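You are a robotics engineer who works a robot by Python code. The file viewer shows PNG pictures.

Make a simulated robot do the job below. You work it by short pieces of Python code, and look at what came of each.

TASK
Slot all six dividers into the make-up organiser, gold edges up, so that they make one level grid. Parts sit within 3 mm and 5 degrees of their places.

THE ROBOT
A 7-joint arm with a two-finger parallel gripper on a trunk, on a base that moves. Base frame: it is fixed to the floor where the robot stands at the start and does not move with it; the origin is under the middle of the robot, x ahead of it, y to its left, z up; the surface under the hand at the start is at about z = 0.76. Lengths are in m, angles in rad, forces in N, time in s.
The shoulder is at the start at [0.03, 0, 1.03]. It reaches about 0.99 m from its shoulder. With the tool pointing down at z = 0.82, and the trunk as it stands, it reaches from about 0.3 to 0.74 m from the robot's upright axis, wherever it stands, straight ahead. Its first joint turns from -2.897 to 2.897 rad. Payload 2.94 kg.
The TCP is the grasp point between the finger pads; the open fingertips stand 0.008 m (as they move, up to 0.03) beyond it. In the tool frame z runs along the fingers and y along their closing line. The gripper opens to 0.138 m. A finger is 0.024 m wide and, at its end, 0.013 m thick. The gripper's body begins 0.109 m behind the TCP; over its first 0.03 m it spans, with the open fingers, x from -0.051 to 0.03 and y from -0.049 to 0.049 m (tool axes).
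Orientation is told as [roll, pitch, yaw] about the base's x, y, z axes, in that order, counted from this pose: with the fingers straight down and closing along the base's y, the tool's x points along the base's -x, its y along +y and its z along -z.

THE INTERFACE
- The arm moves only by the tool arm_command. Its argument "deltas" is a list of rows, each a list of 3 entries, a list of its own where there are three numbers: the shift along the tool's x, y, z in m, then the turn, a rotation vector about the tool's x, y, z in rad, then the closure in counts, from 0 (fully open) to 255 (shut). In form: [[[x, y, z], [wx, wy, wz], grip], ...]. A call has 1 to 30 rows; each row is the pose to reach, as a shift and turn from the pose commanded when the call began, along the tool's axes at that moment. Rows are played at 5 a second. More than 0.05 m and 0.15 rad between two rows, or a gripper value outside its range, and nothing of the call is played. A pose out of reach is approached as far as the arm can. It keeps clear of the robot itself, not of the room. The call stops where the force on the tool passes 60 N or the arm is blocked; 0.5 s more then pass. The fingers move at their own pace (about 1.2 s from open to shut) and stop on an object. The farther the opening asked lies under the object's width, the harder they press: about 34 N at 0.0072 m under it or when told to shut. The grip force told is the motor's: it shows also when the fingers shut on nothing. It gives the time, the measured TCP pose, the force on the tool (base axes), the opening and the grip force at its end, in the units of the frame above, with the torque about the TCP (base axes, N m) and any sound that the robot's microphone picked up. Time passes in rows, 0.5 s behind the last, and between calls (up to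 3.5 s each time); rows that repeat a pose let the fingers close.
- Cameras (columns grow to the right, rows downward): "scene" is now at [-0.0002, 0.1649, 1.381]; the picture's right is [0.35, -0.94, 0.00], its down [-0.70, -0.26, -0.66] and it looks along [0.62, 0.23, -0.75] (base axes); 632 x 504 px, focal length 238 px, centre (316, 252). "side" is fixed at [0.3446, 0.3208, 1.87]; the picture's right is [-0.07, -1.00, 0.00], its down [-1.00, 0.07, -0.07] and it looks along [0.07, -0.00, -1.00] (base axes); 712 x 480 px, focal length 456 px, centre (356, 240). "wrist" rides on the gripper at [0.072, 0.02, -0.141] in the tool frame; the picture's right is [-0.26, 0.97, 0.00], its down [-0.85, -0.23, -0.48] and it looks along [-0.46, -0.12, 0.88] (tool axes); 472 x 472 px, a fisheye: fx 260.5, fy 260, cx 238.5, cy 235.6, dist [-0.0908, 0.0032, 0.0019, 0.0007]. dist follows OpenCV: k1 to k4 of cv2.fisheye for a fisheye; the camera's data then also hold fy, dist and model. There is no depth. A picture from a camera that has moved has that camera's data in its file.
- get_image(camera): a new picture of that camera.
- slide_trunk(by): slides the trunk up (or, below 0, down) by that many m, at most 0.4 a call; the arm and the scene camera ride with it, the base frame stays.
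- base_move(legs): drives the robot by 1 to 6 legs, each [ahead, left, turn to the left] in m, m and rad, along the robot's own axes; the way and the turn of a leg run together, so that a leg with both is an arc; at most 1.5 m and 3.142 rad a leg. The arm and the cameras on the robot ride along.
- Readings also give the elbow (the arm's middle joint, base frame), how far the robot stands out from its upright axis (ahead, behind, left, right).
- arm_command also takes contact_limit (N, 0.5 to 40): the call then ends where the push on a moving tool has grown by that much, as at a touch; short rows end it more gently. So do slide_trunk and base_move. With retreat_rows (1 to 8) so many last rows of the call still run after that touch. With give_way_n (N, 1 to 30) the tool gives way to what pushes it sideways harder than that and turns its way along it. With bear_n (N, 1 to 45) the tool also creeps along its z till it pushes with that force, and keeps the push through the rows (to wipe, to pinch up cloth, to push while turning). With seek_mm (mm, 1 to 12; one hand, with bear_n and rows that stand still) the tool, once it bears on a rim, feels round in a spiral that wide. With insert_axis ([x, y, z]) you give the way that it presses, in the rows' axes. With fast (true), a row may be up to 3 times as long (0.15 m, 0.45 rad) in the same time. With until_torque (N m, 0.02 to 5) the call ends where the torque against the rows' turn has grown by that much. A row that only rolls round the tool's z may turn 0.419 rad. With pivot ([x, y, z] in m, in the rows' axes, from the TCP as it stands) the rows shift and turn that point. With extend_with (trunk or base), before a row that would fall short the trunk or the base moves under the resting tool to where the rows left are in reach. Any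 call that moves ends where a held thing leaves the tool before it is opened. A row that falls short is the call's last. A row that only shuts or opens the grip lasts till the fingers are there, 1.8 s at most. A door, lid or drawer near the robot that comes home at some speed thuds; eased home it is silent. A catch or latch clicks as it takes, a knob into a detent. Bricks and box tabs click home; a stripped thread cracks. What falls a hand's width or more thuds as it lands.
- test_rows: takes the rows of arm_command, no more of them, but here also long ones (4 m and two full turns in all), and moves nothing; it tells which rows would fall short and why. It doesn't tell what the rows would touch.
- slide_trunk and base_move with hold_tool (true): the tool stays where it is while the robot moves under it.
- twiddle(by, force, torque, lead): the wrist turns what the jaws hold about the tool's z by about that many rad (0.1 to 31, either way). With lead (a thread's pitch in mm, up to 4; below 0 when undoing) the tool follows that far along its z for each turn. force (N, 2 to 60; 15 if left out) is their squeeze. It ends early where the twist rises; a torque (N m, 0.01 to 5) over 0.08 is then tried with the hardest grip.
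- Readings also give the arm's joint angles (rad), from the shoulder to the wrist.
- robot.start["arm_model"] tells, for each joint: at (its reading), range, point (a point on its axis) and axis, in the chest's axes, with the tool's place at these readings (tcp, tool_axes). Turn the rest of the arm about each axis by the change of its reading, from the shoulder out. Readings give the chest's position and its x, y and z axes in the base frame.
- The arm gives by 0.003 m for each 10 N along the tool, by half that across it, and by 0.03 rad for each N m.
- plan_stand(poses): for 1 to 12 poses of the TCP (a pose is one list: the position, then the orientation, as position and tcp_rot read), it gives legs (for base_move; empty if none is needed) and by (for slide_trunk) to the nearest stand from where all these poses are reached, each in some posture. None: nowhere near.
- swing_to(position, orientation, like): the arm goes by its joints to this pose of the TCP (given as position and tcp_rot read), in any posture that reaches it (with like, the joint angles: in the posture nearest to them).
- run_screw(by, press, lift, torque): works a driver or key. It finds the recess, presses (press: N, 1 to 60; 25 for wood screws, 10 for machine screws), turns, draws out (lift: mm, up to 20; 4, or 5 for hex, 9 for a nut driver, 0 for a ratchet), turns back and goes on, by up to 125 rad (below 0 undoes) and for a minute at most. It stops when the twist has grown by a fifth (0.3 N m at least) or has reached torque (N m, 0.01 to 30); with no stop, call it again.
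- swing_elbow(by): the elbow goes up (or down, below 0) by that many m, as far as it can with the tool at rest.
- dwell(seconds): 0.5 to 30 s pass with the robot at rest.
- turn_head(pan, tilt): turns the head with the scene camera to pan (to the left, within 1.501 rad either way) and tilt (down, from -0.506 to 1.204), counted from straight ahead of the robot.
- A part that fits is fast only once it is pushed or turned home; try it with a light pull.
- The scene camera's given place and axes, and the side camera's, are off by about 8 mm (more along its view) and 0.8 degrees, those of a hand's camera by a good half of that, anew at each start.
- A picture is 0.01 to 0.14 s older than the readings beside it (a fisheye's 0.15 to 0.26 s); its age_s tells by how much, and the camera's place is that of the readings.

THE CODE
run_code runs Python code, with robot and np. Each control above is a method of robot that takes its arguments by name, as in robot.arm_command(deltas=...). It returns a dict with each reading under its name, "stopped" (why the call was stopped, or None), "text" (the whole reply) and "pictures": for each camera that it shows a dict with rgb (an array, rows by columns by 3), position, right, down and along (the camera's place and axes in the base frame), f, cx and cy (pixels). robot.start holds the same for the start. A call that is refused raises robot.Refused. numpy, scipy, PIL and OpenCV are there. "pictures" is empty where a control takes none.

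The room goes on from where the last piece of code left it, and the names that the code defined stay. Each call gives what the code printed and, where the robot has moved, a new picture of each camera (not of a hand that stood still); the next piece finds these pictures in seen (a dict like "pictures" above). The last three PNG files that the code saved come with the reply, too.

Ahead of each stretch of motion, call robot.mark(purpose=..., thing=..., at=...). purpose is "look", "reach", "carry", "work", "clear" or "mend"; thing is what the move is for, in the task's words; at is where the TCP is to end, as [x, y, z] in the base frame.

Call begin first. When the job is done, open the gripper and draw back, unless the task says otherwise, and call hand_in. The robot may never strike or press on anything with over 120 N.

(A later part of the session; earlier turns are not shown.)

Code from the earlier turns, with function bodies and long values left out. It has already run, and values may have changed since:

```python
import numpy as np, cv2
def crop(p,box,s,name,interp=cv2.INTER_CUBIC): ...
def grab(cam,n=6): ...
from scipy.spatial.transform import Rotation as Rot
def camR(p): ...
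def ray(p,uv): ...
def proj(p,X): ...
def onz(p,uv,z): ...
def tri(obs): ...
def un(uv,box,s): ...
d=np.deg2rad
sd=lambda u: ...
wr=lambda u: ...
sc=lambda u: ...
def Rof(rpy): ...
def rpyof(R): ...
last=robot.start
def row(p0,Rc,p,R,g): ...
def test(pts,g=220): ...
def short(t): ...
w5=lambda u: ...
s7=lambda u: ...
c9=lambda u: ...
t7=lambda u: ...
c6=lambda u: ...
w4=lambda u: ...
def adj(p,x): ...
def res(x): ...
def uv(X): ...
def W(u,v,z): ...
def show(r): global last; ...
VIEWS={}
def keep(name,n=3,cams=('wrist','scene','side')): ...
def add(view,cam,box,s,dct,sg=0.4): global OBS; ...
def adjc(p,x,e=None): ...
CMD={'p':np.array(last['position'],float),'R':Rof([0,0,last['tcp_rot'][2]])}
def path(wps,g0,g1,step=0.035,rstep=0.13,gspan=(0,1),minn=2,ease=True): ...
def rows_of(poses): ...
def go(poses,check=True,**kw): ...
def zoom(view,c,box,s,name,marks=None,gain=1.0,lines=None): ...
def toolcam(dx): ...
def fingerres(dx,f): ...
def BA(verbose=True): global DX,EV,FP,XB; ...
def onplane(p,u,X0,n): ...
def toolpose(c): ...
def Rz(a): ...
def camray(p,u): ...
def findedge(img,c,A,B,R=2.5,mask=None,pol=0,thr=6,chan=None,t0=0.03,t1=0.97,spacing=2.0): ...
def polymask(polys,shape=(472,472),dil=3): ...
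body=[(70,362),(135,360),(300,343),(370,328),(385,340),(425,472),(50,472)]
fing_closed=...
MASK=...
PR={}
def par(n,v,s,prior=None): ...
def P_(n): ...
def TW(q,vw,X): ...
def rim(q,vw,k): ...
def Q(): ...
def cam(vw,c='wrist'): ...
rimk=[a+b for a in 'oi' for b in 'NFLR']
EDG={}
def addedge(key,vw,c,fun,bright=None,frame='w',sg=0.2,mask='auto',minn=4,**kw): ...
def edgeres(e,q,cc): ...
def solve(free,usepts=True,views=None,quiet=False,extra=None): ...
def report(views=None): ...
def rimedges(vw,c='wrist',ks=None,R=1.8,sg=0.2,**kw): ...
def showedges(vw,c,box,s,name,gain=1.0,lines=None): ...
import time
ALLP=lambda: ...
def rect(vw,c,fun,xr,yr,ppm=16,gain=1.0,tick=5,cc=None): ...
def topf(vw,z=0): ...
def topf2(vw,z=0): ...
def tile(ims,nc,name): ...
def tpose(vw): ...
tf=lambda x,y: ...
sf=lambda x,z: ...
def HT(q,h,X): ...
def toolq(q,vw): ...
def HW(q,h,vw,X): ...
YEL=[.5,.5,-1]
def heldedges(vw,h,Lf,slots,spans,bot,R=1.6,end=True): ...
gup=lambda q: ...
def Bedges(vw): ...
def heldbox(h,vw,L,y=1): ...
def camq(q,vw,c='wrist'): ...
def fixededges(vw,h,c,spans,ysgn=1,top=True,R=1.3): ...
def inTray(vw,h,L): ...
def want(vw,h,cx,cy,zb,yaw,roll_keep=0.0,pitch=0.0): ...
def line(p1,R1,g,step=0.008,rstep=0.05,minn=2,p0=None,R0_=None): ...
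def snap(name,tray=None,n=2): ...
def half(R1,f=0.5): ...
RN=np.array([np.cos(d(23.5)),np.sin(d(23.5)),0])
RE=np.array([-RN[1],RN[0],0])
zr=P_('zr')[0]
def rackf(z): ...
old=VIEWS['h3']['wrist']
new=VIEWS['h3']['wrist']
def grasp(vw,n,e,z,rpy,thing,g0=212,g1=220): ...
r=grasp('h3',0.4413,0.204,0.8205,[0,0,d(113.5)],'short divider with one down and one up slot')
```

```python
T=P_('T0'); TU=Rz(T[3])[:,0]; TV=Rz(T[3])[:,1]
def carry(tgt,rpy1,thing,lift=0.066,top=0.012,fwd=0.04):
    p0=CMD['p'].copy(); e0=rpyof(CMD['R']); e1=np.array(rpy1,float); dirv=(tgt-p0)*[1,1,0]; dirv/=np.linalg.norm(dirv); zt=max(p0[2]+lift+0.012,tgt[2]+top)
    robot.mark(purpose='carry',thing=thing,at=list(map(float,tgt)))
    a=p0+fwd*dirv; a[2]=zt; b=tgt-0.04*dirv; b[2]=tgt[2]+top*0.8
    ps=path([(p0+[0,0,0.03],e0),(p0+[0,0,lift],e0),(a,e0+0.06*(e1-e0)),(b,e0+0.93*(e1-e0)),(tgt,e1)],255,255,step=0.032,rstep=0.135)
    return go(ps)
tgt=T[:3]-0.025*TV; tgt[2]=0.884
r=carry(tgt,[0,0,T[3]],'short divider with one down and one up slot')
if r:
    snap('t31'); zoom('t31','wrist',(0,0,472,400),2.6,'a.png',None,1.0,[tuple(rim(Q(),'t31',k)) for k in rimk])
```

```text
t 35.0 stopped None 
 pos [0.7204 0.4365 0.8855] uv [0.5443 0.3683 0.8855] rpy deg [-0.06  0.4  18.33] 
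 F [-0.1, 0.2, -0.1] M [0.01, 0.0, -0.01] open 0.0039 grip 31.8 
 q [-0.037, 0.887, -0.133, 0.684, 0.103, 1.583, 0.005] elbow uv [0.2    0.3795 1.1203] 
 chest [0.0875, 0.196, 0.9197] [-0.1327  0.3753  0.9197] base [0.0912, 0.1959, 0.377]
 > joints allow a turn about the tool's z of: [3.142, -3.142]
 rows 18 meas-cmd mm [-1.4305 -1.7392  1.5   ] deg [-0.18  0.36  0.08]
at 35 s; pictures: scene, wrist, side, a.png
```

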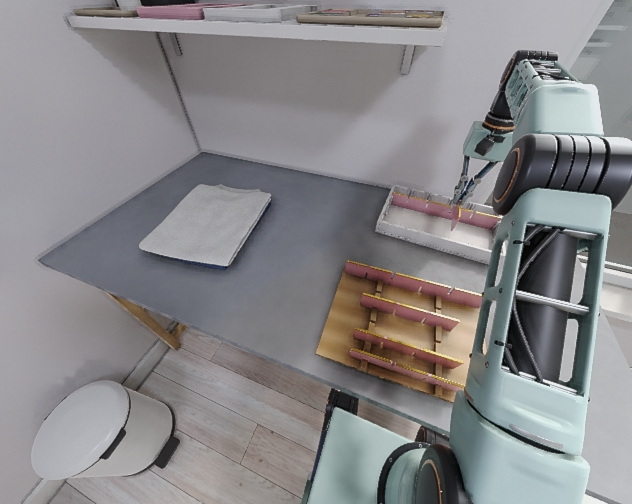

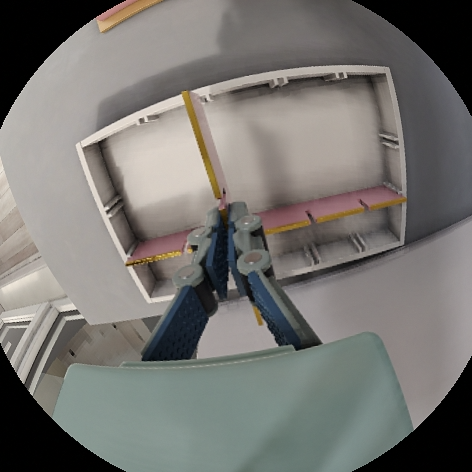

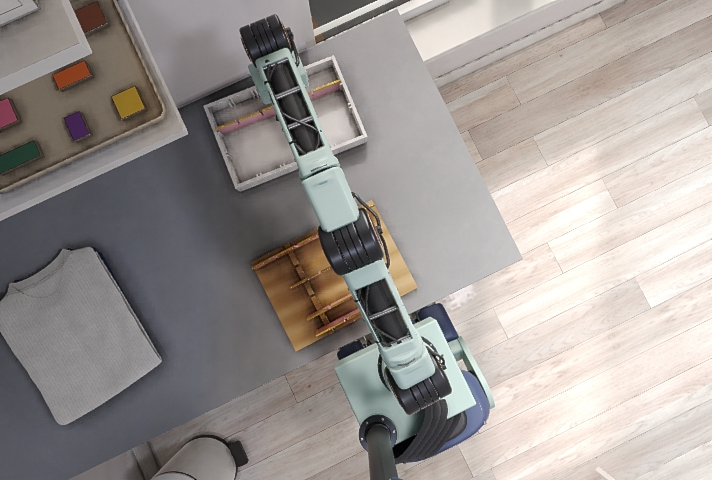

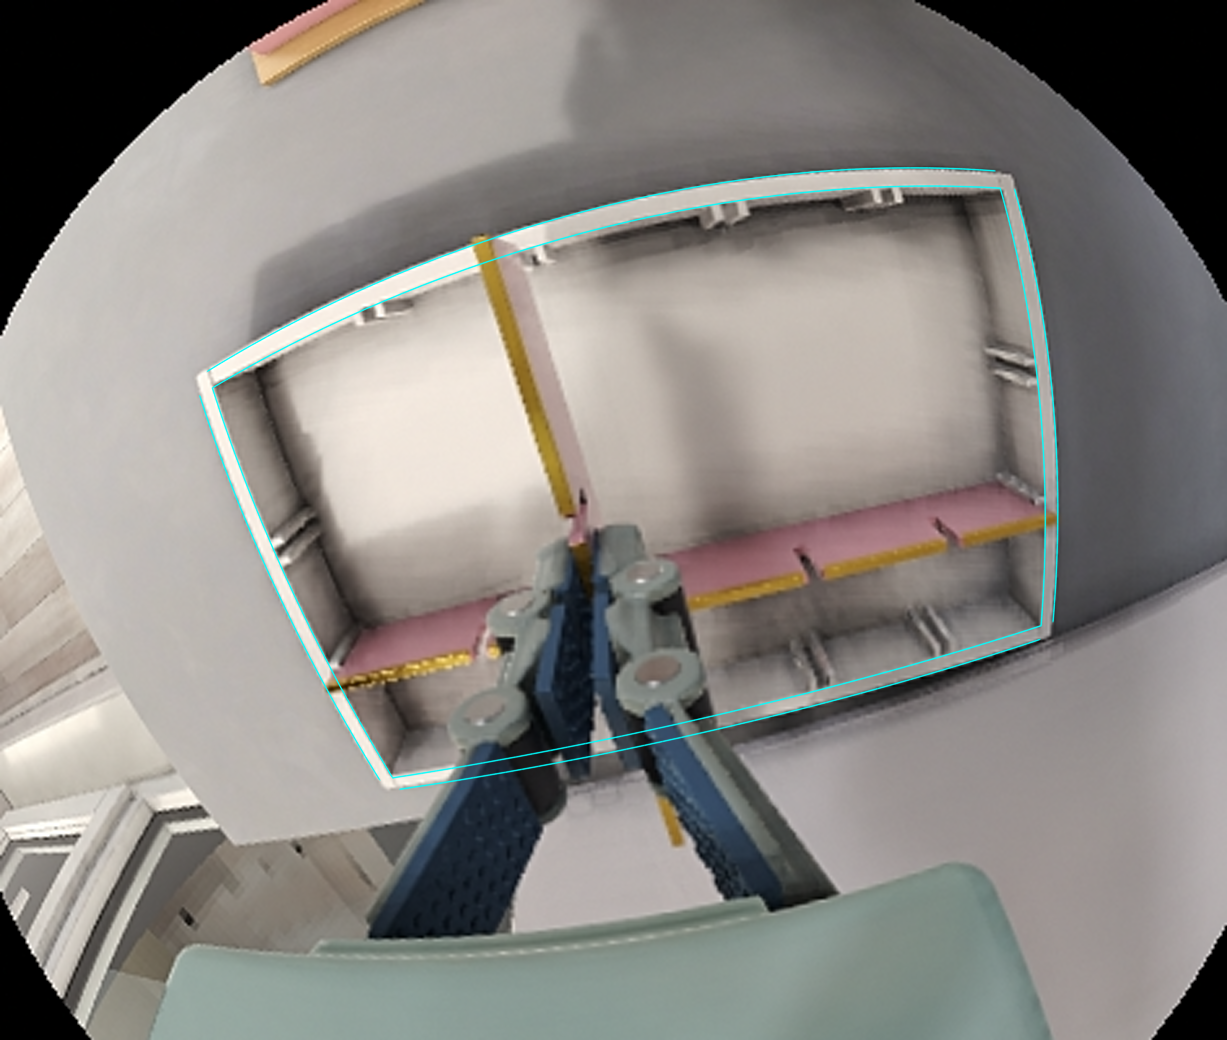

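```python
par('Ls',0.0992,0.0005)
held_short=[(179,89),(191,88),(207,95),(235,205),(268,328),(257,330),(212,205)]
def Sedges(vw,h,up,far=True,R=1.6):
    sl=[(lambda q:-q['gx'][0],gup)] if up else [(lambda q:-q['gx'][0],lambda q:q['gdn'][0])]
    heldedges(vw,h,lambda q:q['Ls'][0],sl,[(0.029,0.062),(0.063,0.096),(-0.096,-0.078)],[(0.015,0.092)],R=R)
    EDG.pop(vw+'.hv',None)
    addedge(f'{vw}.hf',vw,'wrist',lambda q:HT(q,h,[(-q['Ls'][0],-0.001,0),(-q['Ls'][0],0.001,0)]),bright=(1,0,0),frame='t',mask=None,chan=YEL,R=R,t0=0,t1=1,spacing=0.8,minn=2,sg=0.35)
par('gdn',0.0026,0.0005)
def segmask(vw,segs,w=5):
    m=np.zeros((472,472),np.uint8)
    for A,B in segs: cv2.polylines(m,[np.round(proj(cam(vw),np.linspace(A,B,30))).astype(np.int32)],False,1,w)
    return m>0
def placed(q,vw,name,X):
    """X in the placed divider's frame: (along, across, up from its top)"""
    kind,pos=PL[name]; t=q[name]; X=np.array(X,float)
    R=(Rz(np.pi/2) if kind=='long' else np.eye(3))@Rot.from_rotvec(t[3:]).as_matrix(); c=np.array([pos,0,0]) if kind=='long' else np.array([0,pos,0])
    return TW(q,vw,X@R.T+c+t[:3])
PL={}
def newplaced(name,kind,pos): PL[name]=(kind,pos); par(name,[0,0,0.0135,0,0,0],[.001,.001,.002,.03,.01,.005])
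newplaced('PB','long',0.040)
def Lof(q,name): return q['Dd'][0] if PL[name][0]=='long' else q['Ls'][0]
def occl(vw,names):
    q=Q(); segs=[]
    for n in names:
        L=Lof(q,n)
        for z in np.linspace(0,-0.014,6): segs.append(tuple(placed(q,vw,n,[(-L,0,z),(L,0,z)])))
    return segmask(vw,segs,11)
def placededges(vw,name,base,slots,R=1.6,gap=None):
    q=Q(); L=Lof(q,name); cuts=sorted(s for s,_ in slots); b=[-L-0.003]+cuts+[L+0.003]
    for k in [k for k in EDG if k.startswith(f'{vw}.{name}.')]: del EDG[k]
    cpos=cam(vw)['position']; o=placed(q,vw,name,[(0,0,0),(0,1,0),(1,0,0)]); ey=o[1]-o[0]; ex=o[2]-o[0]; near=np.sign((cpos-o[0])@ey)
    for i in range(len(b)-1):
        a0,a1=b[i]+0.007,b[i+1]-0.007
        addedge(f'{vw}.{name}.f{i}',vw,'wrist',lambda q,a0=a0,a1=a1:placed(q,vw,name,[(a0,-near*q['Dd'][1],0),(a1,-near*q['Dd'][1],0)]),bright=near*ey,mask=base,chan=YEL,R=R,t0=0,t1=1)
        addedge(f'{vw}.{name}.n{i}',vw,'wrist',lambda q,a0=a0,a1=a1:placed(q,vw,name,[(a0,near*q['Dd'][1],-q['Dd'][3]),(a1,near*q['Dd'][1],-q['Dd'][3])]),bright=-near*ey,mask=base,chan=[-.2,1.2,-1],R=R,t0=0,t1=1)
    for i,(s_,up) in enumerate(slots):
        if up is None: continue
        for sgn in(-1,1):
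            addedge(f'{vw}.{name}.s{i}{sgn:+d}',vw,'wrist',lambda q,s_=s_,sgn=sgn,up=up:placed(q,vw,name,[(s_+sgn*(q['Dd'][4] if up else q['gdn'][0]),y,0) for y in(-.001,.001)]),bright=sgn*ex,mask=base,chan=[-.2,1.2,-1],R=R,t0=0,t1=1,spacing=0.8,minn=2,sg=0.4)
    for sgn in(-1,1):
        addedge(f'{vw}.{name}.e{sgn:+d}',vw,'wrist',lambda q,sgn=sgn:placed(q,vw,name,[(sgn*Lof(q,name),y,0) for y in(-.001,.001)]),bright=-sgn*ex,mask=base,chan=YEL,R=R,t0=0,t1=1,spacing=0.8,minn=2,sg=0.4)
Bslots=[(y,True) for y in(-0.085,-0.025,0.045,0.105)]
vw='t31'; par('H_3',[0.0,0,0.0075,0,0.0,0],[.003,.001,.001,.012,.003,.01])
GM=polymask([body,fing_closed,held_short]); 
fing_22=[(190,210),(215,208),(220,255),(210,305),(190,362),(135,362),(155,270),(172,232)]; fing_22r=[(240,198),(260,197),(280,215),(293,262),(330,345),(295,350),(255,290)]
G22=polymask([body,fing_22,fing_22r])
for it in range(3):
    MASK[vw]=GM|occl(vw,['PB']); rimedges(vw,R=2.2 if it==0 else 1.6); Sedges(vw,'H_3',True,R=2.2 if it==0 else 1.5); placededges(vw,'PB',GM,Bslots)
    MASK['rB']=G22|occl('rB',['PB']); rimedges('rB'); placededges('rB','PB',G22,Bslots)
    solve(['e_'+vw,'e_rB','H_3','PB','Ls'],usepts=False,views=[vw,'rB'],quiet=it<2)
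report([vw,'rB']); print(inTray(vw,'H_3',P_('Ls')[0]).round(2))
showedges(vw,'wrist',(65,55,420,340),3.4,'a.png')
```

```text
cost 145.8121753049544 1936
cost 161.94415331824774 1999
e_t31 [ 0.28 -0.42  0.35  0.33 -0.56  3.88] +- [0.22 0.25 0.1  0.72 0.83 0.52]
e_rB [-0.53 -0.52  1.95  1.07  0.34  0.83] +- [0.21 0.19 0.09 0.63 0.8  0.48]
H_3 [-1.35 -0.13  9.11 13.77  0.94 -3.09] +- [0.25 0.11 0.61 2.48 2.12 0.56]
PB [-0.45 -0.3  12.47 -0.19 -1.2  -0.18] +- [ 0.08  0.1   0.17 24.23  1.44  0.61]
Ls [99.75] +- [0.34]
cost 161.07176538550507 2004
t31.wr.oN n139 0.20/0.20; t31.wr.oF n57 -0.10/0.13; t31.wr.oL n73 -0.11/0.18; t31.wr.oR n71 -0.03/0.18; t31.wr.iN n128 0.22/0.28; t31.wr.iF n48 0.29/0.27; t31.wr.iL n72 -0.01/0.19; t31.wr.iR n70 -0.15/0.10; t31.hl0 n26 0.17/0.07; t31.hr0 n25 -0.24/0.11; t31.hl1 n26 0.19/0.07; t31.hr1 n25 -0.20/0.10; t31.hl2 n7 0.17/0.04; t31.hr2 n7 -0.15/0.25; t31.hb0 n45 0.02/0.25; t31.he n5 -0.06/0.04; t31.hs0-1 n4 -0.09/0.05; t31.hs0+1 n4 0.31/0.06; t31.hf n3 -0.06/0.03; t31.PB.f0 n20 0.27/0.21; t31.PB.n0 n24 -0.55/0.17; t31.PB.f2 n18 0.17/0.07; t31.PB.n2 n18 -0.45/0.11; t31.PB.f3 n22 0.16/0.07; t31.PB.n3 n22 -0.55/0.06; t31.PB.f4 n16 0.24/0.03; t31.PB.n4 n16 -0.47/0.05; t31.PB.s2-1 n3 0.02/0.00; t31.PB.s2+1 n3 0.05/0.02; t31.PB.s3-1 n3 0.25/0.02; t31.PB.s3+1 n3 0.14/0.03; t31.PB.e-1 n3 -0.14/0.06; t31.PB.e+1 n3 0.53/0.04; rB.wr.oN n134 -0.03/0.13; rB.wr.oF n88 0.22/0.12; rB.wr.oL n43 0.03/0.12; rB.wr.oR n103 0.26/0.13; rB.wr.iN n135 -0.06/0.24; rB.wr.iF n79 -0.14/0.32; rB.wr.iL n44 0.18/0.20; rB.wr.iR n100 -0.02/0.16; rB.PB.f0 n34 0.19/0.14; rB.PB.n0 n34 -0.07/0.04; rB.PB.f1 n29 0.07/0.09; rB.PB.n1 n28 -0.10/0.06; rB.PB.f2 n31 -0.04/0.07; rB.PB.n2 n31 0.02/0.15; rB.PB.f3 n10 0.06/0.10; rB.PB.f4 n12 0.02/0.04; rB.PB.n4 n7 0.09/0.03; rB.PB.s0-1 n4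 -0.13/0.06; rB.PB.s0+1 n4 0.00/0.02; rB.PB.s1-1 n4 -0.05/0.08; rB.PB.s1+1 n4 0.05/0.04; rB.PB.s2-1 n3 0.04/0.09; rB.PB.s2+1 n2 -0.06/0.02; rB.PB.e-1 n4 -0.34/0.04; rB.PB.e+1 n3 0.13/0.03
[[-100.31  -26.39   23.26]
 [  99.17  -24.83   21.72]
 [ -99.92  -25.75   73.29]
 [  99.56  -24.19   71.75]]
at 35 s; pictures: a.png
```

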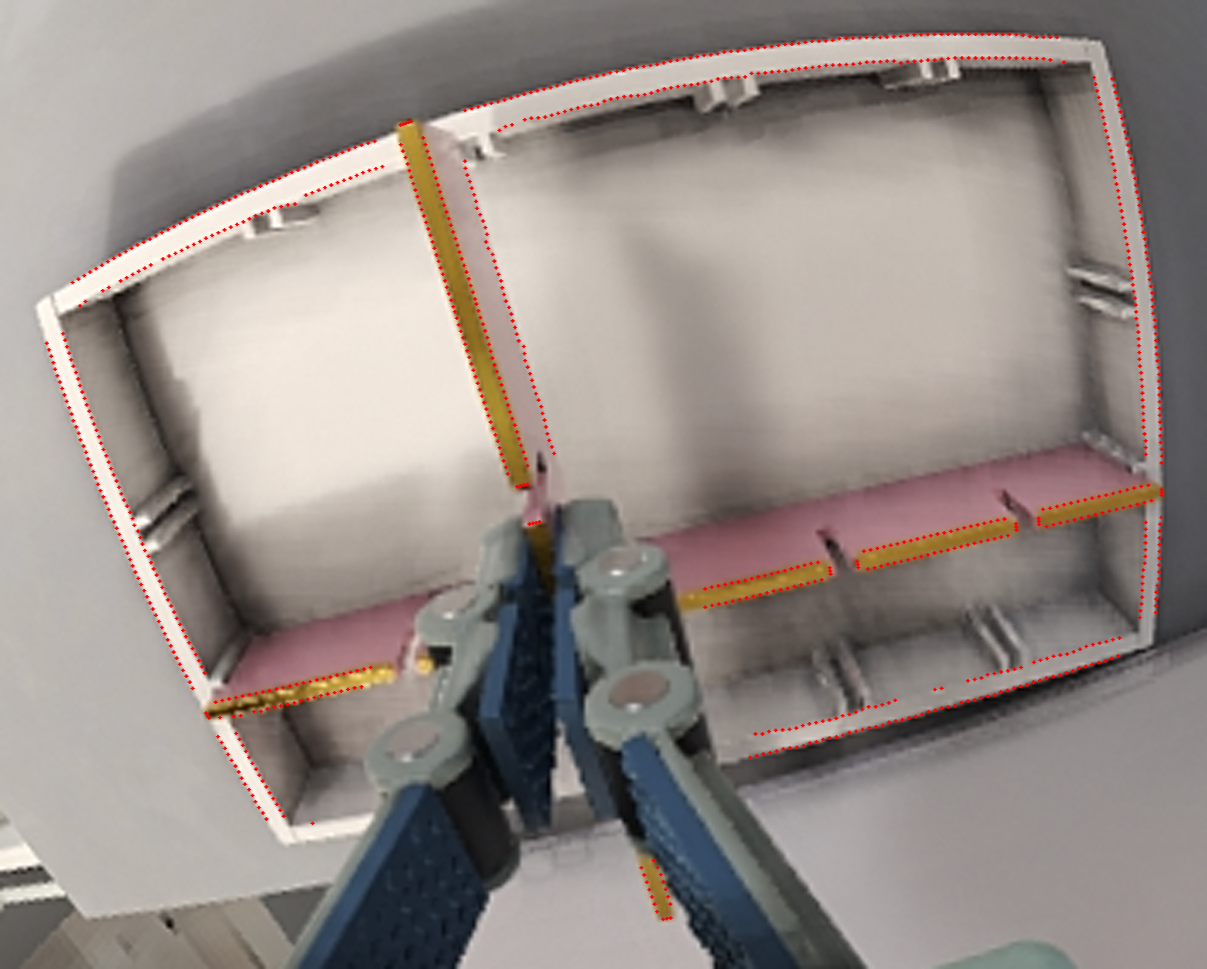

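```python
r=robot.dwell(seconds=0.5); show(r); snap('t32'); vw='t32'
PR['e_t32'][0]=P_('e_t31').copy()
for k in ('e_rB','e_t31'): PR[k][2]=np.array([.0015]*3+[.003]*3)
for it in range(2):
    MASK[vw]=GM|occl(vw,['PB']); rimedges(vw); Sedges(vw,'H_3',True); placededges(vw,'PB',GM,Bslots)
    solve(['e_'+vw,'H_3'],usepts=False,views=[vw],quiet=it<1)
print(inTray(vw,'H_3',P_('Ls')[0]).round(2))
for k in [k for k in EDG if k.startswith(('t31.','tB2.h','tB3.h','tB4.h'))]: del EDG[k]
t=time.time(); solve(ALLP()); print(time.time()-t)
report([vw]); print(inTray(vw,'H_3',P_('Ls')[0]).round(2))
```

```text
t 35.5 stopped None 
 pos [0.7205 0.4364 0.8852] uv [0.5444 0.3682 0.8852] rpy deg [-0.06  0.4  18.33] 
 F [-0.8, 0.0, 0.6] M [0.0, -0.02, -0.02] open 0.0039 grip 30.9 
 q [-0.037, 0.885, -0.134, 0.688, 0.103, 1.58, 0.005] elbow uv [0.1971 0.3808 1.1208] 
 chest [0.0876, 0.196, 0.9197] [-0.1326  0.3753  0.9197] base [0.0912, 0.1959, 0.377]
 > mean force: [0.48, -0.17, -0.15]
cost 122.29721052846995 918
e_t32 [ 1.06  0.05 -0.23  1.86 -1.32 -0.66] +- [0.2  0.23 0.09 0.66 0.79 0.44]
H_3 [-1.37 -0.13  9.19 11.89  0.93 -2.96] +- [0.08 0.05 0.22 2.53 2.1  0.56]
cost 115.06942308030926 1025
[[-99.12 -25.79  22.21]
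 [100.37 -25.21  21.12]
 [-98.85 -25.31  72.25]
 [100.64 -24.73  71.15]]
m_side [ 5.28  6.56  2.75  7.03 -0.87 -5.4 ] +- [2.83 2.6  1.14 2.35 2.59 1.01]
m_scene [  6.1   -7.09  14.52   9.   -10.19  -6.65] +- [1.48 1.97 0.79 2.81 1.99 1.03]
m_wrist [  5.05  -2.9  -10.07  -8.17   5.37   2.94] +- [0.19 0.3  0.51 0.61 0.73 0.96]
e_start [-0.22 -0.11  0.52 -0.27 -1.86  0.08] +- [0.33 0.35 0.33 0.91 0.8  0.9 ]
e_v1 [ 0.11 -0.08 -0.05  0.18 -0.23  0.86] +- [0.35 0.36 0.36 0.97 0.84 0.96]
e_v2 [-0.28 -0.16  0.47 -0.98  0.34  0.26] +- [0.34 0.36 0.36 0.92 0.82 0.9 ]
e_hB [-0.09  0.3  -0.42  2.03  0.84 -0.05] +- [0.28 0.3  0.25 1.01 0.85 0.76]
e_gB [ 0.43 -0.02 -0.76 -0.15  0.85  0.02] +- [0.32 0.31 0.27 1.03 0.99 0.96]
e_tB1 [-0.39  0.03  0.33 -2.15  1.21 -0.  ] +- [0.27 0.26 0.18 0.84 0.94 0.75]
fing [ 11.44   7.97 -25.95  28.38 139.18  27.26] +- [0.2  0.57 0.73 0.93 0.58 0.41]
T0 [713.57 462.03 804.79 318.55] +- [0.22 0.23 0.58 1.09]
Td [100.45 160.45   7.68] +- [0.09 0.13 0.03]
zr [815.81] +- [0.69]
Dd [159.11   1.81  49.97   3.92   4.17] +- [0.2  0.03 0.37 0.18 0.04]
gy [-84.9  -25.04  45.   104.68] +- [0.21 0.25 0.4  0.35]
gx [-21.82  40.  ] +- [0.23 0.4 ]
H_B [ 1.61 -0.07  4.65  2.31  6.74 -1.97] +- [0.29 0.15 0.53 2.86 1.9  1.13]
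s_tB1 [-0.   -0.06 -0.11 -0.29  0.12 -0.08] +- [0.49 0.46 0.48 0.84 0.79 0.82]
e_tB2 [-0.29  0.08 -0.63  0.08  1.61  0.05] +- [0.27 0.25 0.18 0.82 0.94 0.76]
e_tB3 [-0.21 -0.22  0.7   0.5  -0.01 -0.4 ] +- [0.27 0.25 0.18 0.8  0.94 0.75]
e_tB4 [ 0.31  0.03 -0.12  0.76 -1.42  1.22] +- [0.28 0.24 0.18 0.86 1.05 0.76]
e_rB [-0.94 -0.41  2.26  0.49 -0.23  0.54] +- [0.36 0.31 0.2  0.99 1.26 0.76]
e_h3 [-0. -0. -0.  0.  0.  0.] +- [0.4 0.4 0.4 1.5 1.5 1.5]
e_g3 [ 0. -0. -0. -0. -0.  0.] +- [0.4 0.4 0.4 1.5 1.5 1.5]
e_t31 [ 0.  0.  0. -0. -0. -0.] +- [1.5 1.5 1.5 3.  3.  3. ]
Ls [99.51] +- [0.39]
gdn [2.6] +- [0.5]
PB [-0.11 -0.22 12.33 63.32 -1.05 -0.41] +- [ 0.11  0.12  0.24 16.75  1.42  0.64]
H_3 [-1.31 -0.21  8.51  4.93  0.08 -2.97] +- [0.37 0.18 0.7  3.03 2.71 1.18]
e_t32 [ 0.49 -0.03 -0.18  1.71 -1.13 -0.62] +- [0.29 0.29 0.19 0.87 0.96 0.73]
cost 333.5474143797416 6862
115.51831436157227
t32.wr.oN n141 -0.02/0.14; t32.wr.oF n57 -0.05/0.12; t32.wr.oL n73 -0.15/0.14; t32.wr.oR n71 -0.08/0.19; t32.wr.iN n129 0.12/0.28; t32.wr.iF n48 0.46/0.35; t32.wr.iL n72 0.03/0.20; t32.wr.iR n70 -0.09/0.10; t32.hl0 n26 0.12/0.09; t32.hr0 n25 -0.16/0.09; t32.hl1 n26 0.09/0.06; t32.hr1 n25 -0.14/0.09; t32.hl2 n7 0.12/0.05; t32.hr2 n7 -0.10/0.22; t32.hb0 n45 0.09/0.33; t32.he n5 -0.03/0.04; t32.hs0-1 n4 -0.21/0.05; t32.hs0+1 n4 0.29/0.02; t32.hf n3 -0.00/0.03; t32.PB.f0 n21 0.06/0.25; t32.PB.n0 n24 -0.07/0.20; t32.PB.f2 n18 -0.04/0.05; t32.PB.n2 n18 0.06/0.11; t32.PB.f3 n22 -0.05/0.05; t32.PB.n3 n22 -0.04/0.03; t32.PB.f4 n16 0.02/0.04; t32.PB.n4 n16 -0.03/0.04; t32.PB.s2-1 n3 -0.12/0.03; t32.PB.s2+1 n3 -0.04/0.02; t32.PB.s3-1 n3 0.01/0.04; t32.PB.s3+1 n3 0.21/0.07; t32.PB.e-1 n3 0.36/0.09; t32.PB.e+1 n3 0.19/0.03
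[[-99.11 -25.61  22.15]
 [ 99.9  -25.02  21.18]
 [-98.87 -25.48  72.11]
 [100.15 -24.89  71.15]]
at 36 s; pictures: scene, wrist, side
```

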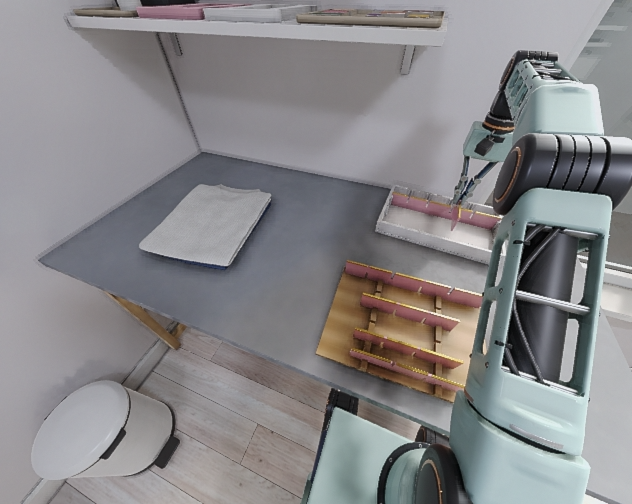

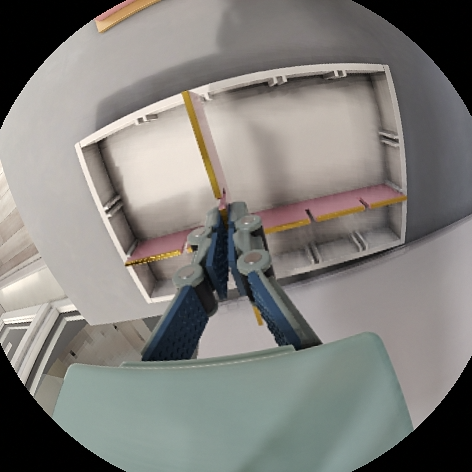

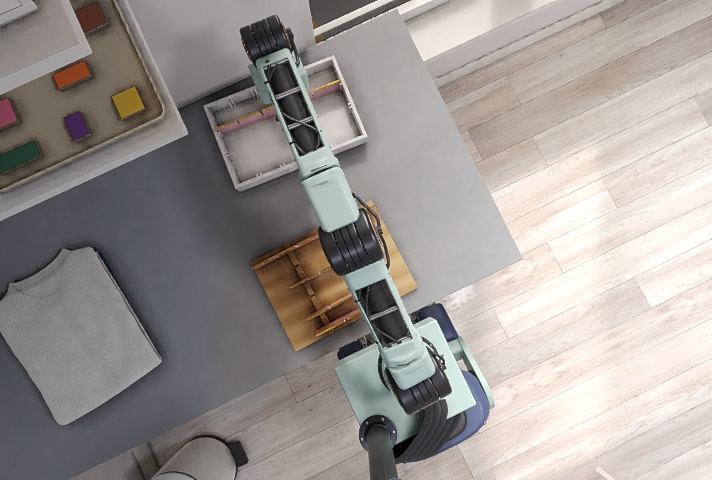

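```python
def measure(vw,h,edgefun,base,others,L,pic=True):
    for it in range(2):
        MASK[vw]=base|occl(vw,list(others)); rimedges(vw,R=2.0 if it==0 else 1.6); edgefun(vw)
        solve(['e_'+vw,h],usepts=False,views=[vw],quiet=it<1)
    X=inTray(vw,h,L); print(X.round(2)); return X
def hold(ps,n=1): return ps+[ps[-1]]*n
p1,R1=want('t32','H_3',0.0,-0.0251,0.016,0.0); R1=half(R1,0.7); p2=p1-[0,0,0.013]
robot.mark(purpose='carry',thing='short divider with one down and one up slot',at=list(map(float,p2-[0,0,0.04])))
r=go(hold(line(p1,R1,255,minn=1)+line(p2,R1,255,step=0.0035,p0=p1,R0_=R1)),contact_limit=4.0); snap('t33')
X=measure('t33','H_3',lambda vw:Sedges(vw,'H_3',True),GM,['PB'],P_('Ls')[0])
zoom('t33','wrist',(160,65,240,135),10,'a.png')
```

```text
t 37.1 stopped None 
 pos [0.7203 0.4369 0.867 ] uv [0.5444 0.3687 0.867 ] rpy deg [ 0.17 -0.06 18.33] 
 F [0.1, -1.0, -0.2] M [0.04, 0.01, 0.02] open 0.0039 grip 31.9 
 q [-0.04, 0.862, -0.133, 0.784, 0.103, 1.499, 0.002] elbow uv [0.1954 0.3845 1.1293] 
 chest [0.0876, 0.196, 0.9197] [-0.1326  0.3753  0.9197] base [0.0912, 0.1959, 0.377]
 > joints allow a turn about the tool's z of: [3.142, -3.142]
 rows 6 meas-cmd mm [-0.8667 -1.1851  1.67  ] deg [0.02 0.15 0.2 ]
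cost 50.32154838134811 825
e_t33 [ 0.26 -0.09  0.78  1.97 -1.9  -1.45] +- [0.21 0.27 0.09 0.77 0.84 0.54]
H_3 [-1.33 -0.23  8.61  4.73 -0.13 -2.95] +- [0.08 0.05 0.22 2.53 2.12 0.55]
cost 43.49445241209634 897
[[-99.41 -25.19   2.28]
 [ 99.61 -24.3    2.97]
 [-99.58 -25.3   52.24]
 [ 99.44 -24.41  52.93]]
at 37 s; pictures: scene, wrist, side, a.png
```

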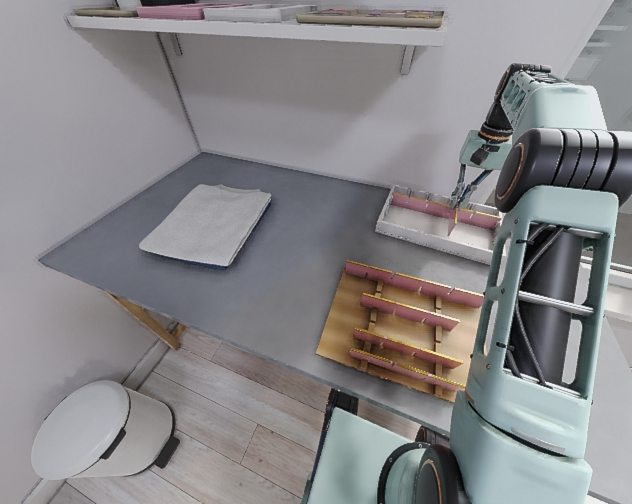

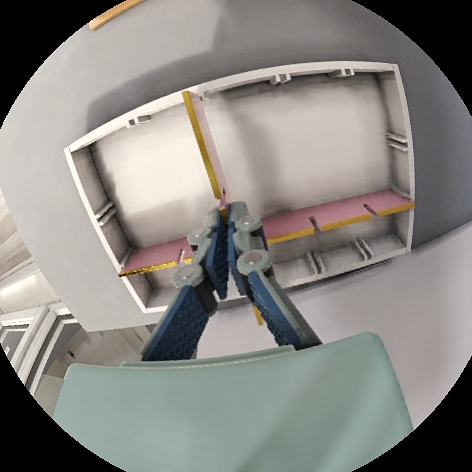

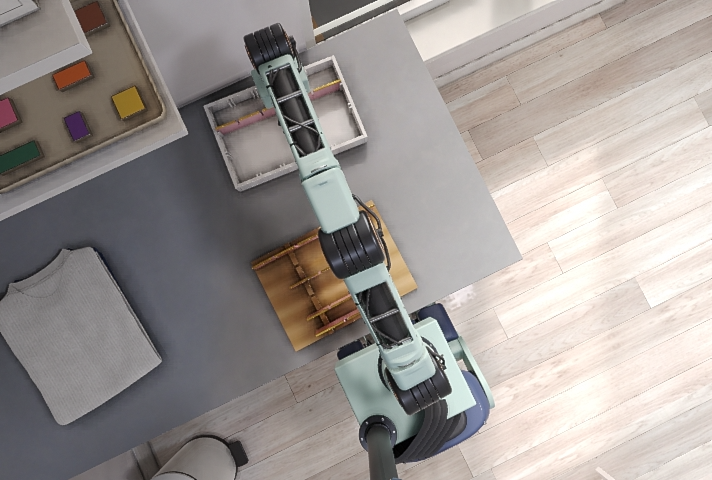

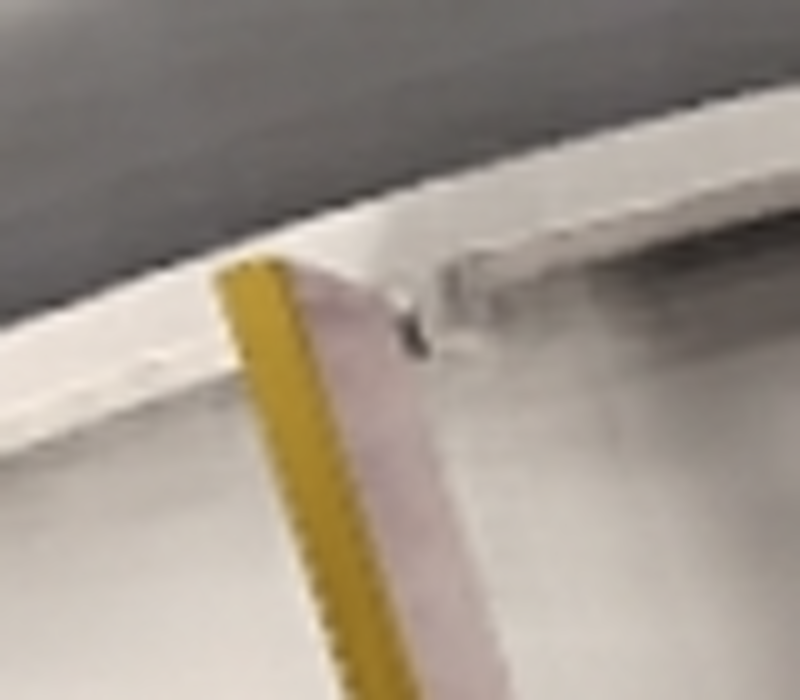

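```python
p1,R1=want('t33','H_3',0.0,-0.0251,0.002,0.0); e1=rpyof(R1); e0=rpyof(CMD['R']); R1=Rof([(e0[0]+e1[0])/2,(e0[1]+e1[1])/2,e1[2]]); p2=p1-[0,0,0.009]
r=go(hold(line(p1,R1,255,minn=1))+line(p2,R1,255,step=0.0023,p0=p1,R0_=R1),contact_limit=4.0); snap('t34')
X=measure('t34','H_3',lambda vw:Sedges(vw,'H_3',True),GM,['PB'],P_('Ls')[0])
```

```text
t 38.6 stopped None 
 pos [0.721  0.4363 0.8563] uv [0.5448 0.3679 0.8563] rpy deg [ 0.11 -0.11 17.76] 
 F [-0.9, -0.8, -1.7] M [0.01, -0.01, 0.0] open 0.0039 grip 31.9 
 q [-0.042, 0.864, -0.133, 0.81, 0.105, 1.471, 0.007] elbow uv [0.1938 0.3802 1.1298] 
 chest [0.0875, 0.196, 0.9197] [-0.1327  0.3753  0.9197] base [0.0912, 0.1959, 0.377]
 > joints allow a turn about the tool's z of: [3.142, -3.142]
 rows 6 meas-cmd mm [-0.3341 -1.6078  0.5887] deg [ 0.07  0.   -0.11]
cost 61.545100434485235 905
e_t34 [ 0.12 -0.22  1.8   1.16 -1.42 -0.22] +- [0.2  0.26 0.09 0.77 0.84 0.54]
H_3 [-1.38 -0.23  8.61  4.84 -0.74 -3.03] +- [0.08 0.05 0.22 2.48 2.1  0.55]
cost 49.44394911333324 918
[[-98.89 -24.93  -6.82]
 [100.13 -25.79  -6.24]
 [-99.04 -25.01  43.14]
 [ 99.98 -25.87  43.73]]
at 39 s; pictures: scene, wrist, side
```

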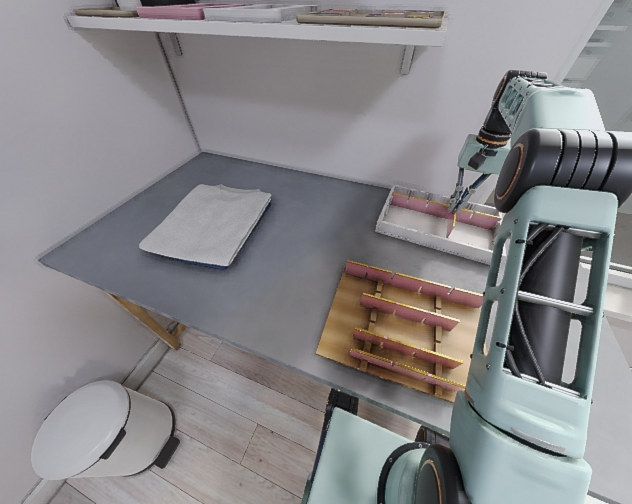

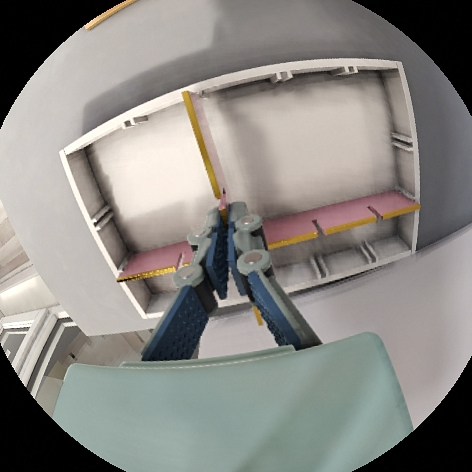

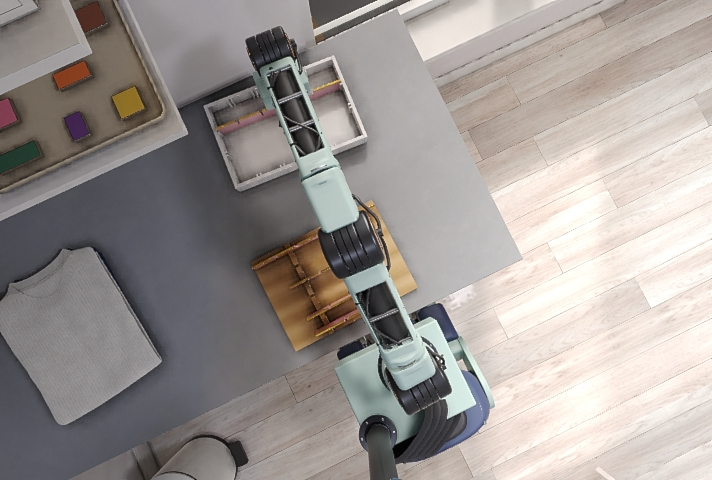

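```python
p1,R1=want('t34','H_3',0.0,-0.0251,-0.033,0.0); R1=half(R1,0.4); pa=p1+[0,0,0.022]; p2=p1-[0,0,0.010]
robot.mark(purpose='work',thing='short divider with one down and one up slot',at=list(map(float,p1-[0,0,0.004])))
ps=line(pa,R1,255,minn=1)+line(p1,R1,255,step=0.005,p0=pa,R0_=R1)+line(p2,R1,255,step=0.002,p0=p1,R0_=R1)
r=go(ps,contact_limit=7.0); snap('t35')
X=measure('t35','H_3',lambda vw:Sedges(vw,'H_3',True),GM,['PB'],P_('Ls')[0])
zoom('t35','wrist',(20,30,452,350),2.8,'a.png')
```

```text
t 41.7 stopped stopped in row 12: the force on the tool changed by as much as was asked; the commanded pose now lies on the row's line, as far along as the tool got 
 pos [0.7203 0.4374 0.8237] uv [0.5445 0.3692 0.8237] rpy deg [ 0.   -0.17 18.05] 
 F [-0.2, -0.2, -0.5] M [-0.01, 0.02, 0.04] open 0.0039 grip 31.4 
 q [-0.047, 0.869, -0.131, 0.887, 0.101, 1.389, 0.003] elbow uv [0.1922 0.3827 1.1251] 
 chest [0.0876, 0.196, 0.9196] [-0.1326  0.3753  0.9196] base [0.0912, 0.1959, 0.377]
 > joints allow a turn about the tool's z of: [3.142, -3.316]
 > stopped in row 12: the force on the tool changed by as much as was asked; the commanded pose now lies on the row's line, as far along as the tool got
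 rows 12 meas-cmd mm [0. 0. 0.] deg [0. 0. 0.]
cost 52.79978717192962 1010
e_t35 [ 0.54 -0.26 -0.33  1.26 -1.5   0.94] +- [0.17 0.24 0.08 0.72 0.75 0.5 ]
H_3 [-1.36 -0.25  8.54  6.28 -1.33 -3.2 ] +- [0.08 0.05 0.22 2.51 2.07 0.54]
cost 48.13700239315557 1019
[[-99.47 -24.82 -38.69]
 [ 99.54 -25.22 -37.91]
 [-99.67 -24.67  11.27]
 [ 99.35 -25.06  12.06]]
at 42 s; pictures: scene, wrist, side, a.png
```

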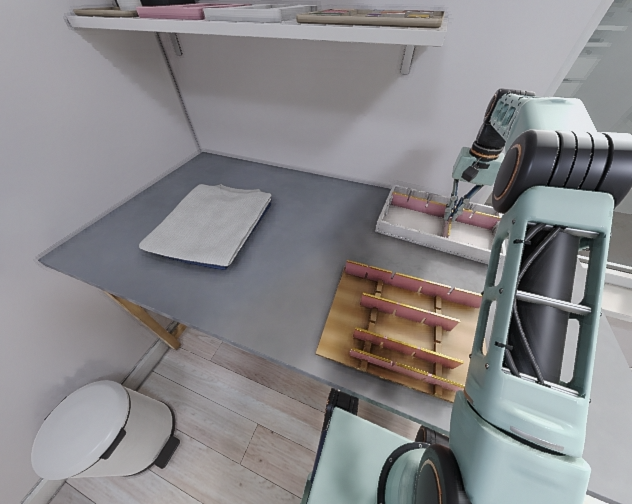

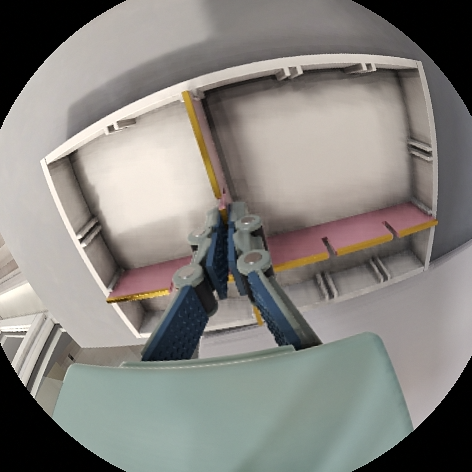

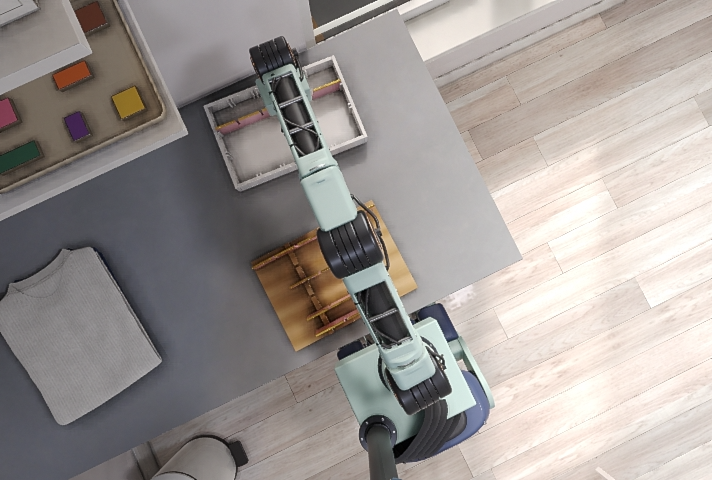

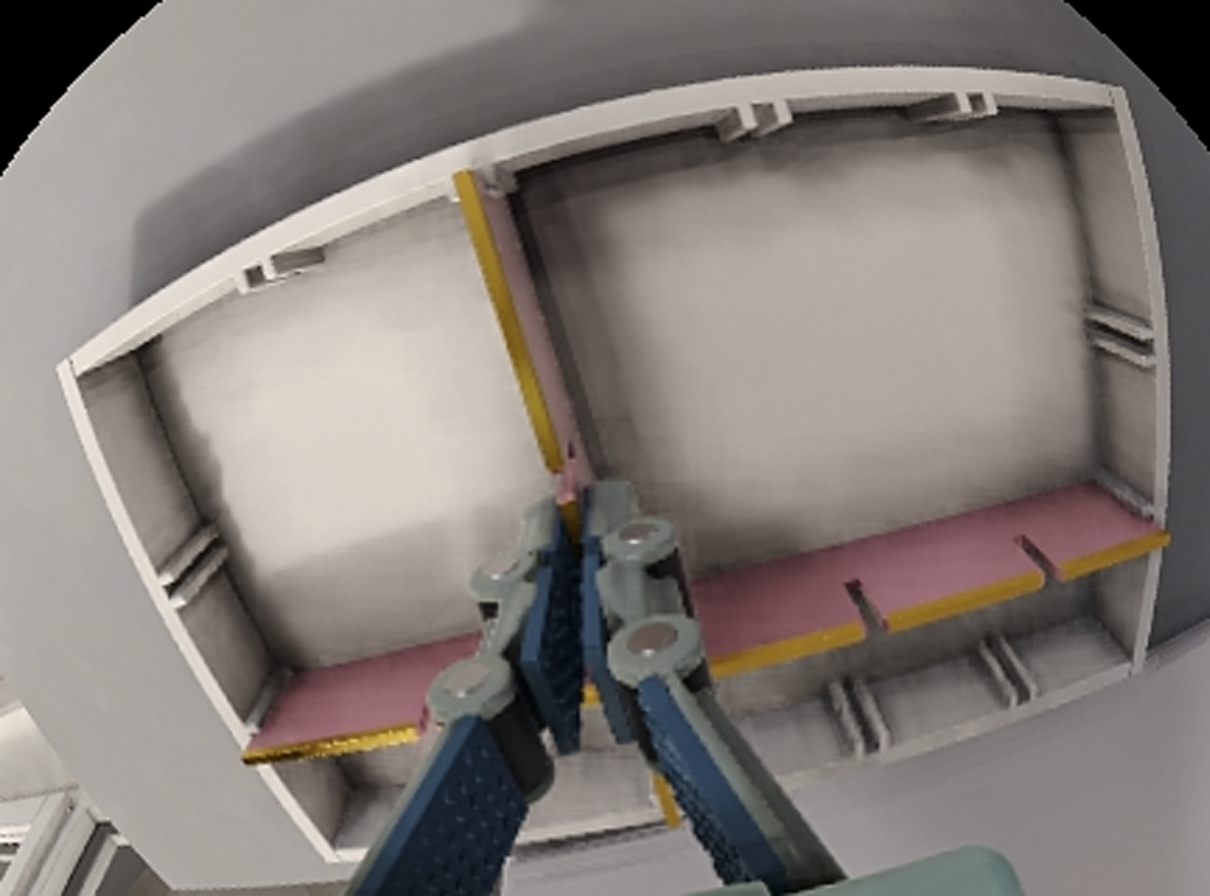

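```python
CMD['p']=np.array([p1[0],p1[1],last['position'][2]-0.0008]); CMD['R']=R1
def release(thing,g=215,up=0.045):
    p0=CMD['p'].copy(); robot.mark(purpose='clear',thing=thing,at=list(map(float,p0+[0,0,up])))
    return go([(p0,CMD['R'],g)]+line(p0+[0,0,up],CMD['R'],g,step=0.016))
TILT=d(20); g5=0.361*RN+(0.2025+0.00775)*RE+[0,0,0.8194]; e5=[0,-TILT,d(-66.5)]; h5=g5+[0,0,0.055]
e0=rpyof(CMD['R']); save=dict(CMD); CMD['p']=CMD['p']+[0,0,0.045]
def reachpath(h,e1,g0=215,g1=212,ztop=0.905):
    p0=CMD['p'].copy(); e0=rpyof(CMD['R']); e1=np.array(e1); dv=(h-p0)*[1,1,0]; dv/=np.linalg.norm(dv); a=p0+0.07*dv; a[2]=ztop-0.005; b=h-0.04*dv; b[2]=ztop-0.01
    return hold(path([(a,e0+0.1*(e1-e0)),(b,e0+0.92*(e1-e0)),(h,e1)],g0,g1,step=0.04,rstep=0.135),2)
ps=reachpath(h5,e5); CMD.update(save)
print(robot.test_rows(deltas=rows_of(ps+[(g5,Rof(e5),220),(g5,Rof(e5),255)]))['text'])
```

```text
every row is in reach
at 42 s; pictures: scene, wrist, side
```

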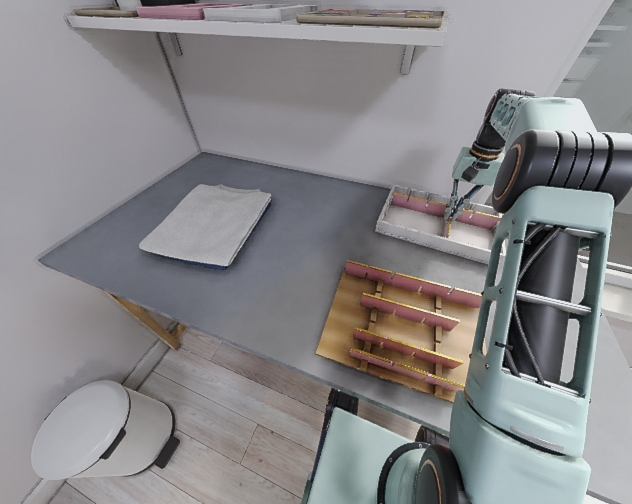

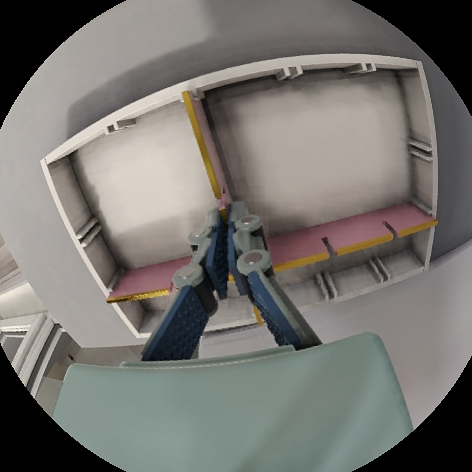

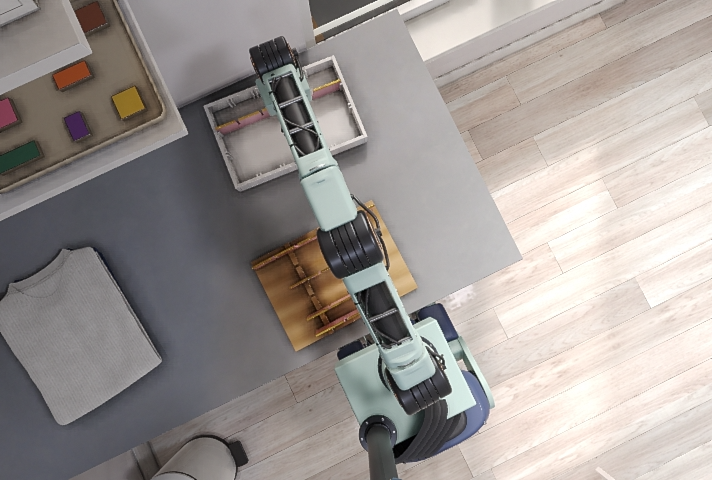

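```python
r=release('short divider with one down and one up slot'); snap('r3')
robot.mark(purpose='reach',thing='second short divider with one down and one up slot',at=list(map(float,h5)))
r=go(reachpath(h5,e5)); snap('h5')
tile([rect('h5','wrist',rackf(zr),(90,320),(335,495),ppm=5,tick=10)],1,'a.png')
zoom('r3','wrist',(40,50,440,350),3,'b.png')
pe,Re=toolq(Q(),'h5'); print(pe@RN,pe@RE,pe[2],np.rad2deg(rpyof(Re)))
```

```text
t 43.2 stopped None 
 pos [0.7203 0.4373 0.8688] uv [0.5445 0.3691 0.8688] rpy deg [ 0.   -0.17 18.05] 
 F [-0.5, -0.7, 0.3] M [0.03, 0.03, -0.02] open 0.0219 grip 0.1 
 q [-0.04, 0.864, -0.129, 0.771, 0.099, 1.508, 0.01] elbow uv [0.1924 0.3819 1.1273] 
 chest [0.0876, 0.196, 0.9197] [-0.1326  0.3753  0.9197] base [0.0912, 0.1959, 0.377]
 > joints allow a turn about the tool's z of: [3.142, -3.142]
 rows 4 meas-cmd mm [-0.4989 -0.8015  0.9   ] deg [ 0.04 -0.14  0.07]
t 46.7 stopped None 
 pos [0.2473 0.337  0.8771] uv [0.0675 0.4483 0.8771] rpy deg [ -0.06 -20.17 -66.63] 
 F [0.0, -0.1, 0.4] M [0.01, -0.01, 0.02] open 0.0219 grip 0.0 
 q [-0.504, -0.349, 0.223, 2.414, -0.206, 1.297, 2.321] elbow uv [-0.187   0.3381  1.2685] 
 chest [0.0875, 0.1958, 0.9209] [-0.1328  0.3751  0.9209] base [0.0912, 0.1959, 0.377]
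 > mean force: [-0.43, -0.25, -0.08]
 > joints allow a turn about the tool's z of: [0.698, -6.283]
 rows 17 meas-cmd mm [0.0783 0.2397 2.7   ] deg [-0.18 -0.02 -0.15]
0.36181374522503595 0.2120174365172378 0.8759574162920893 [  0.1769 -20.1647 -66.5975]
at 47 s; pictures: scene, wrist, side, a.png, b.png
```

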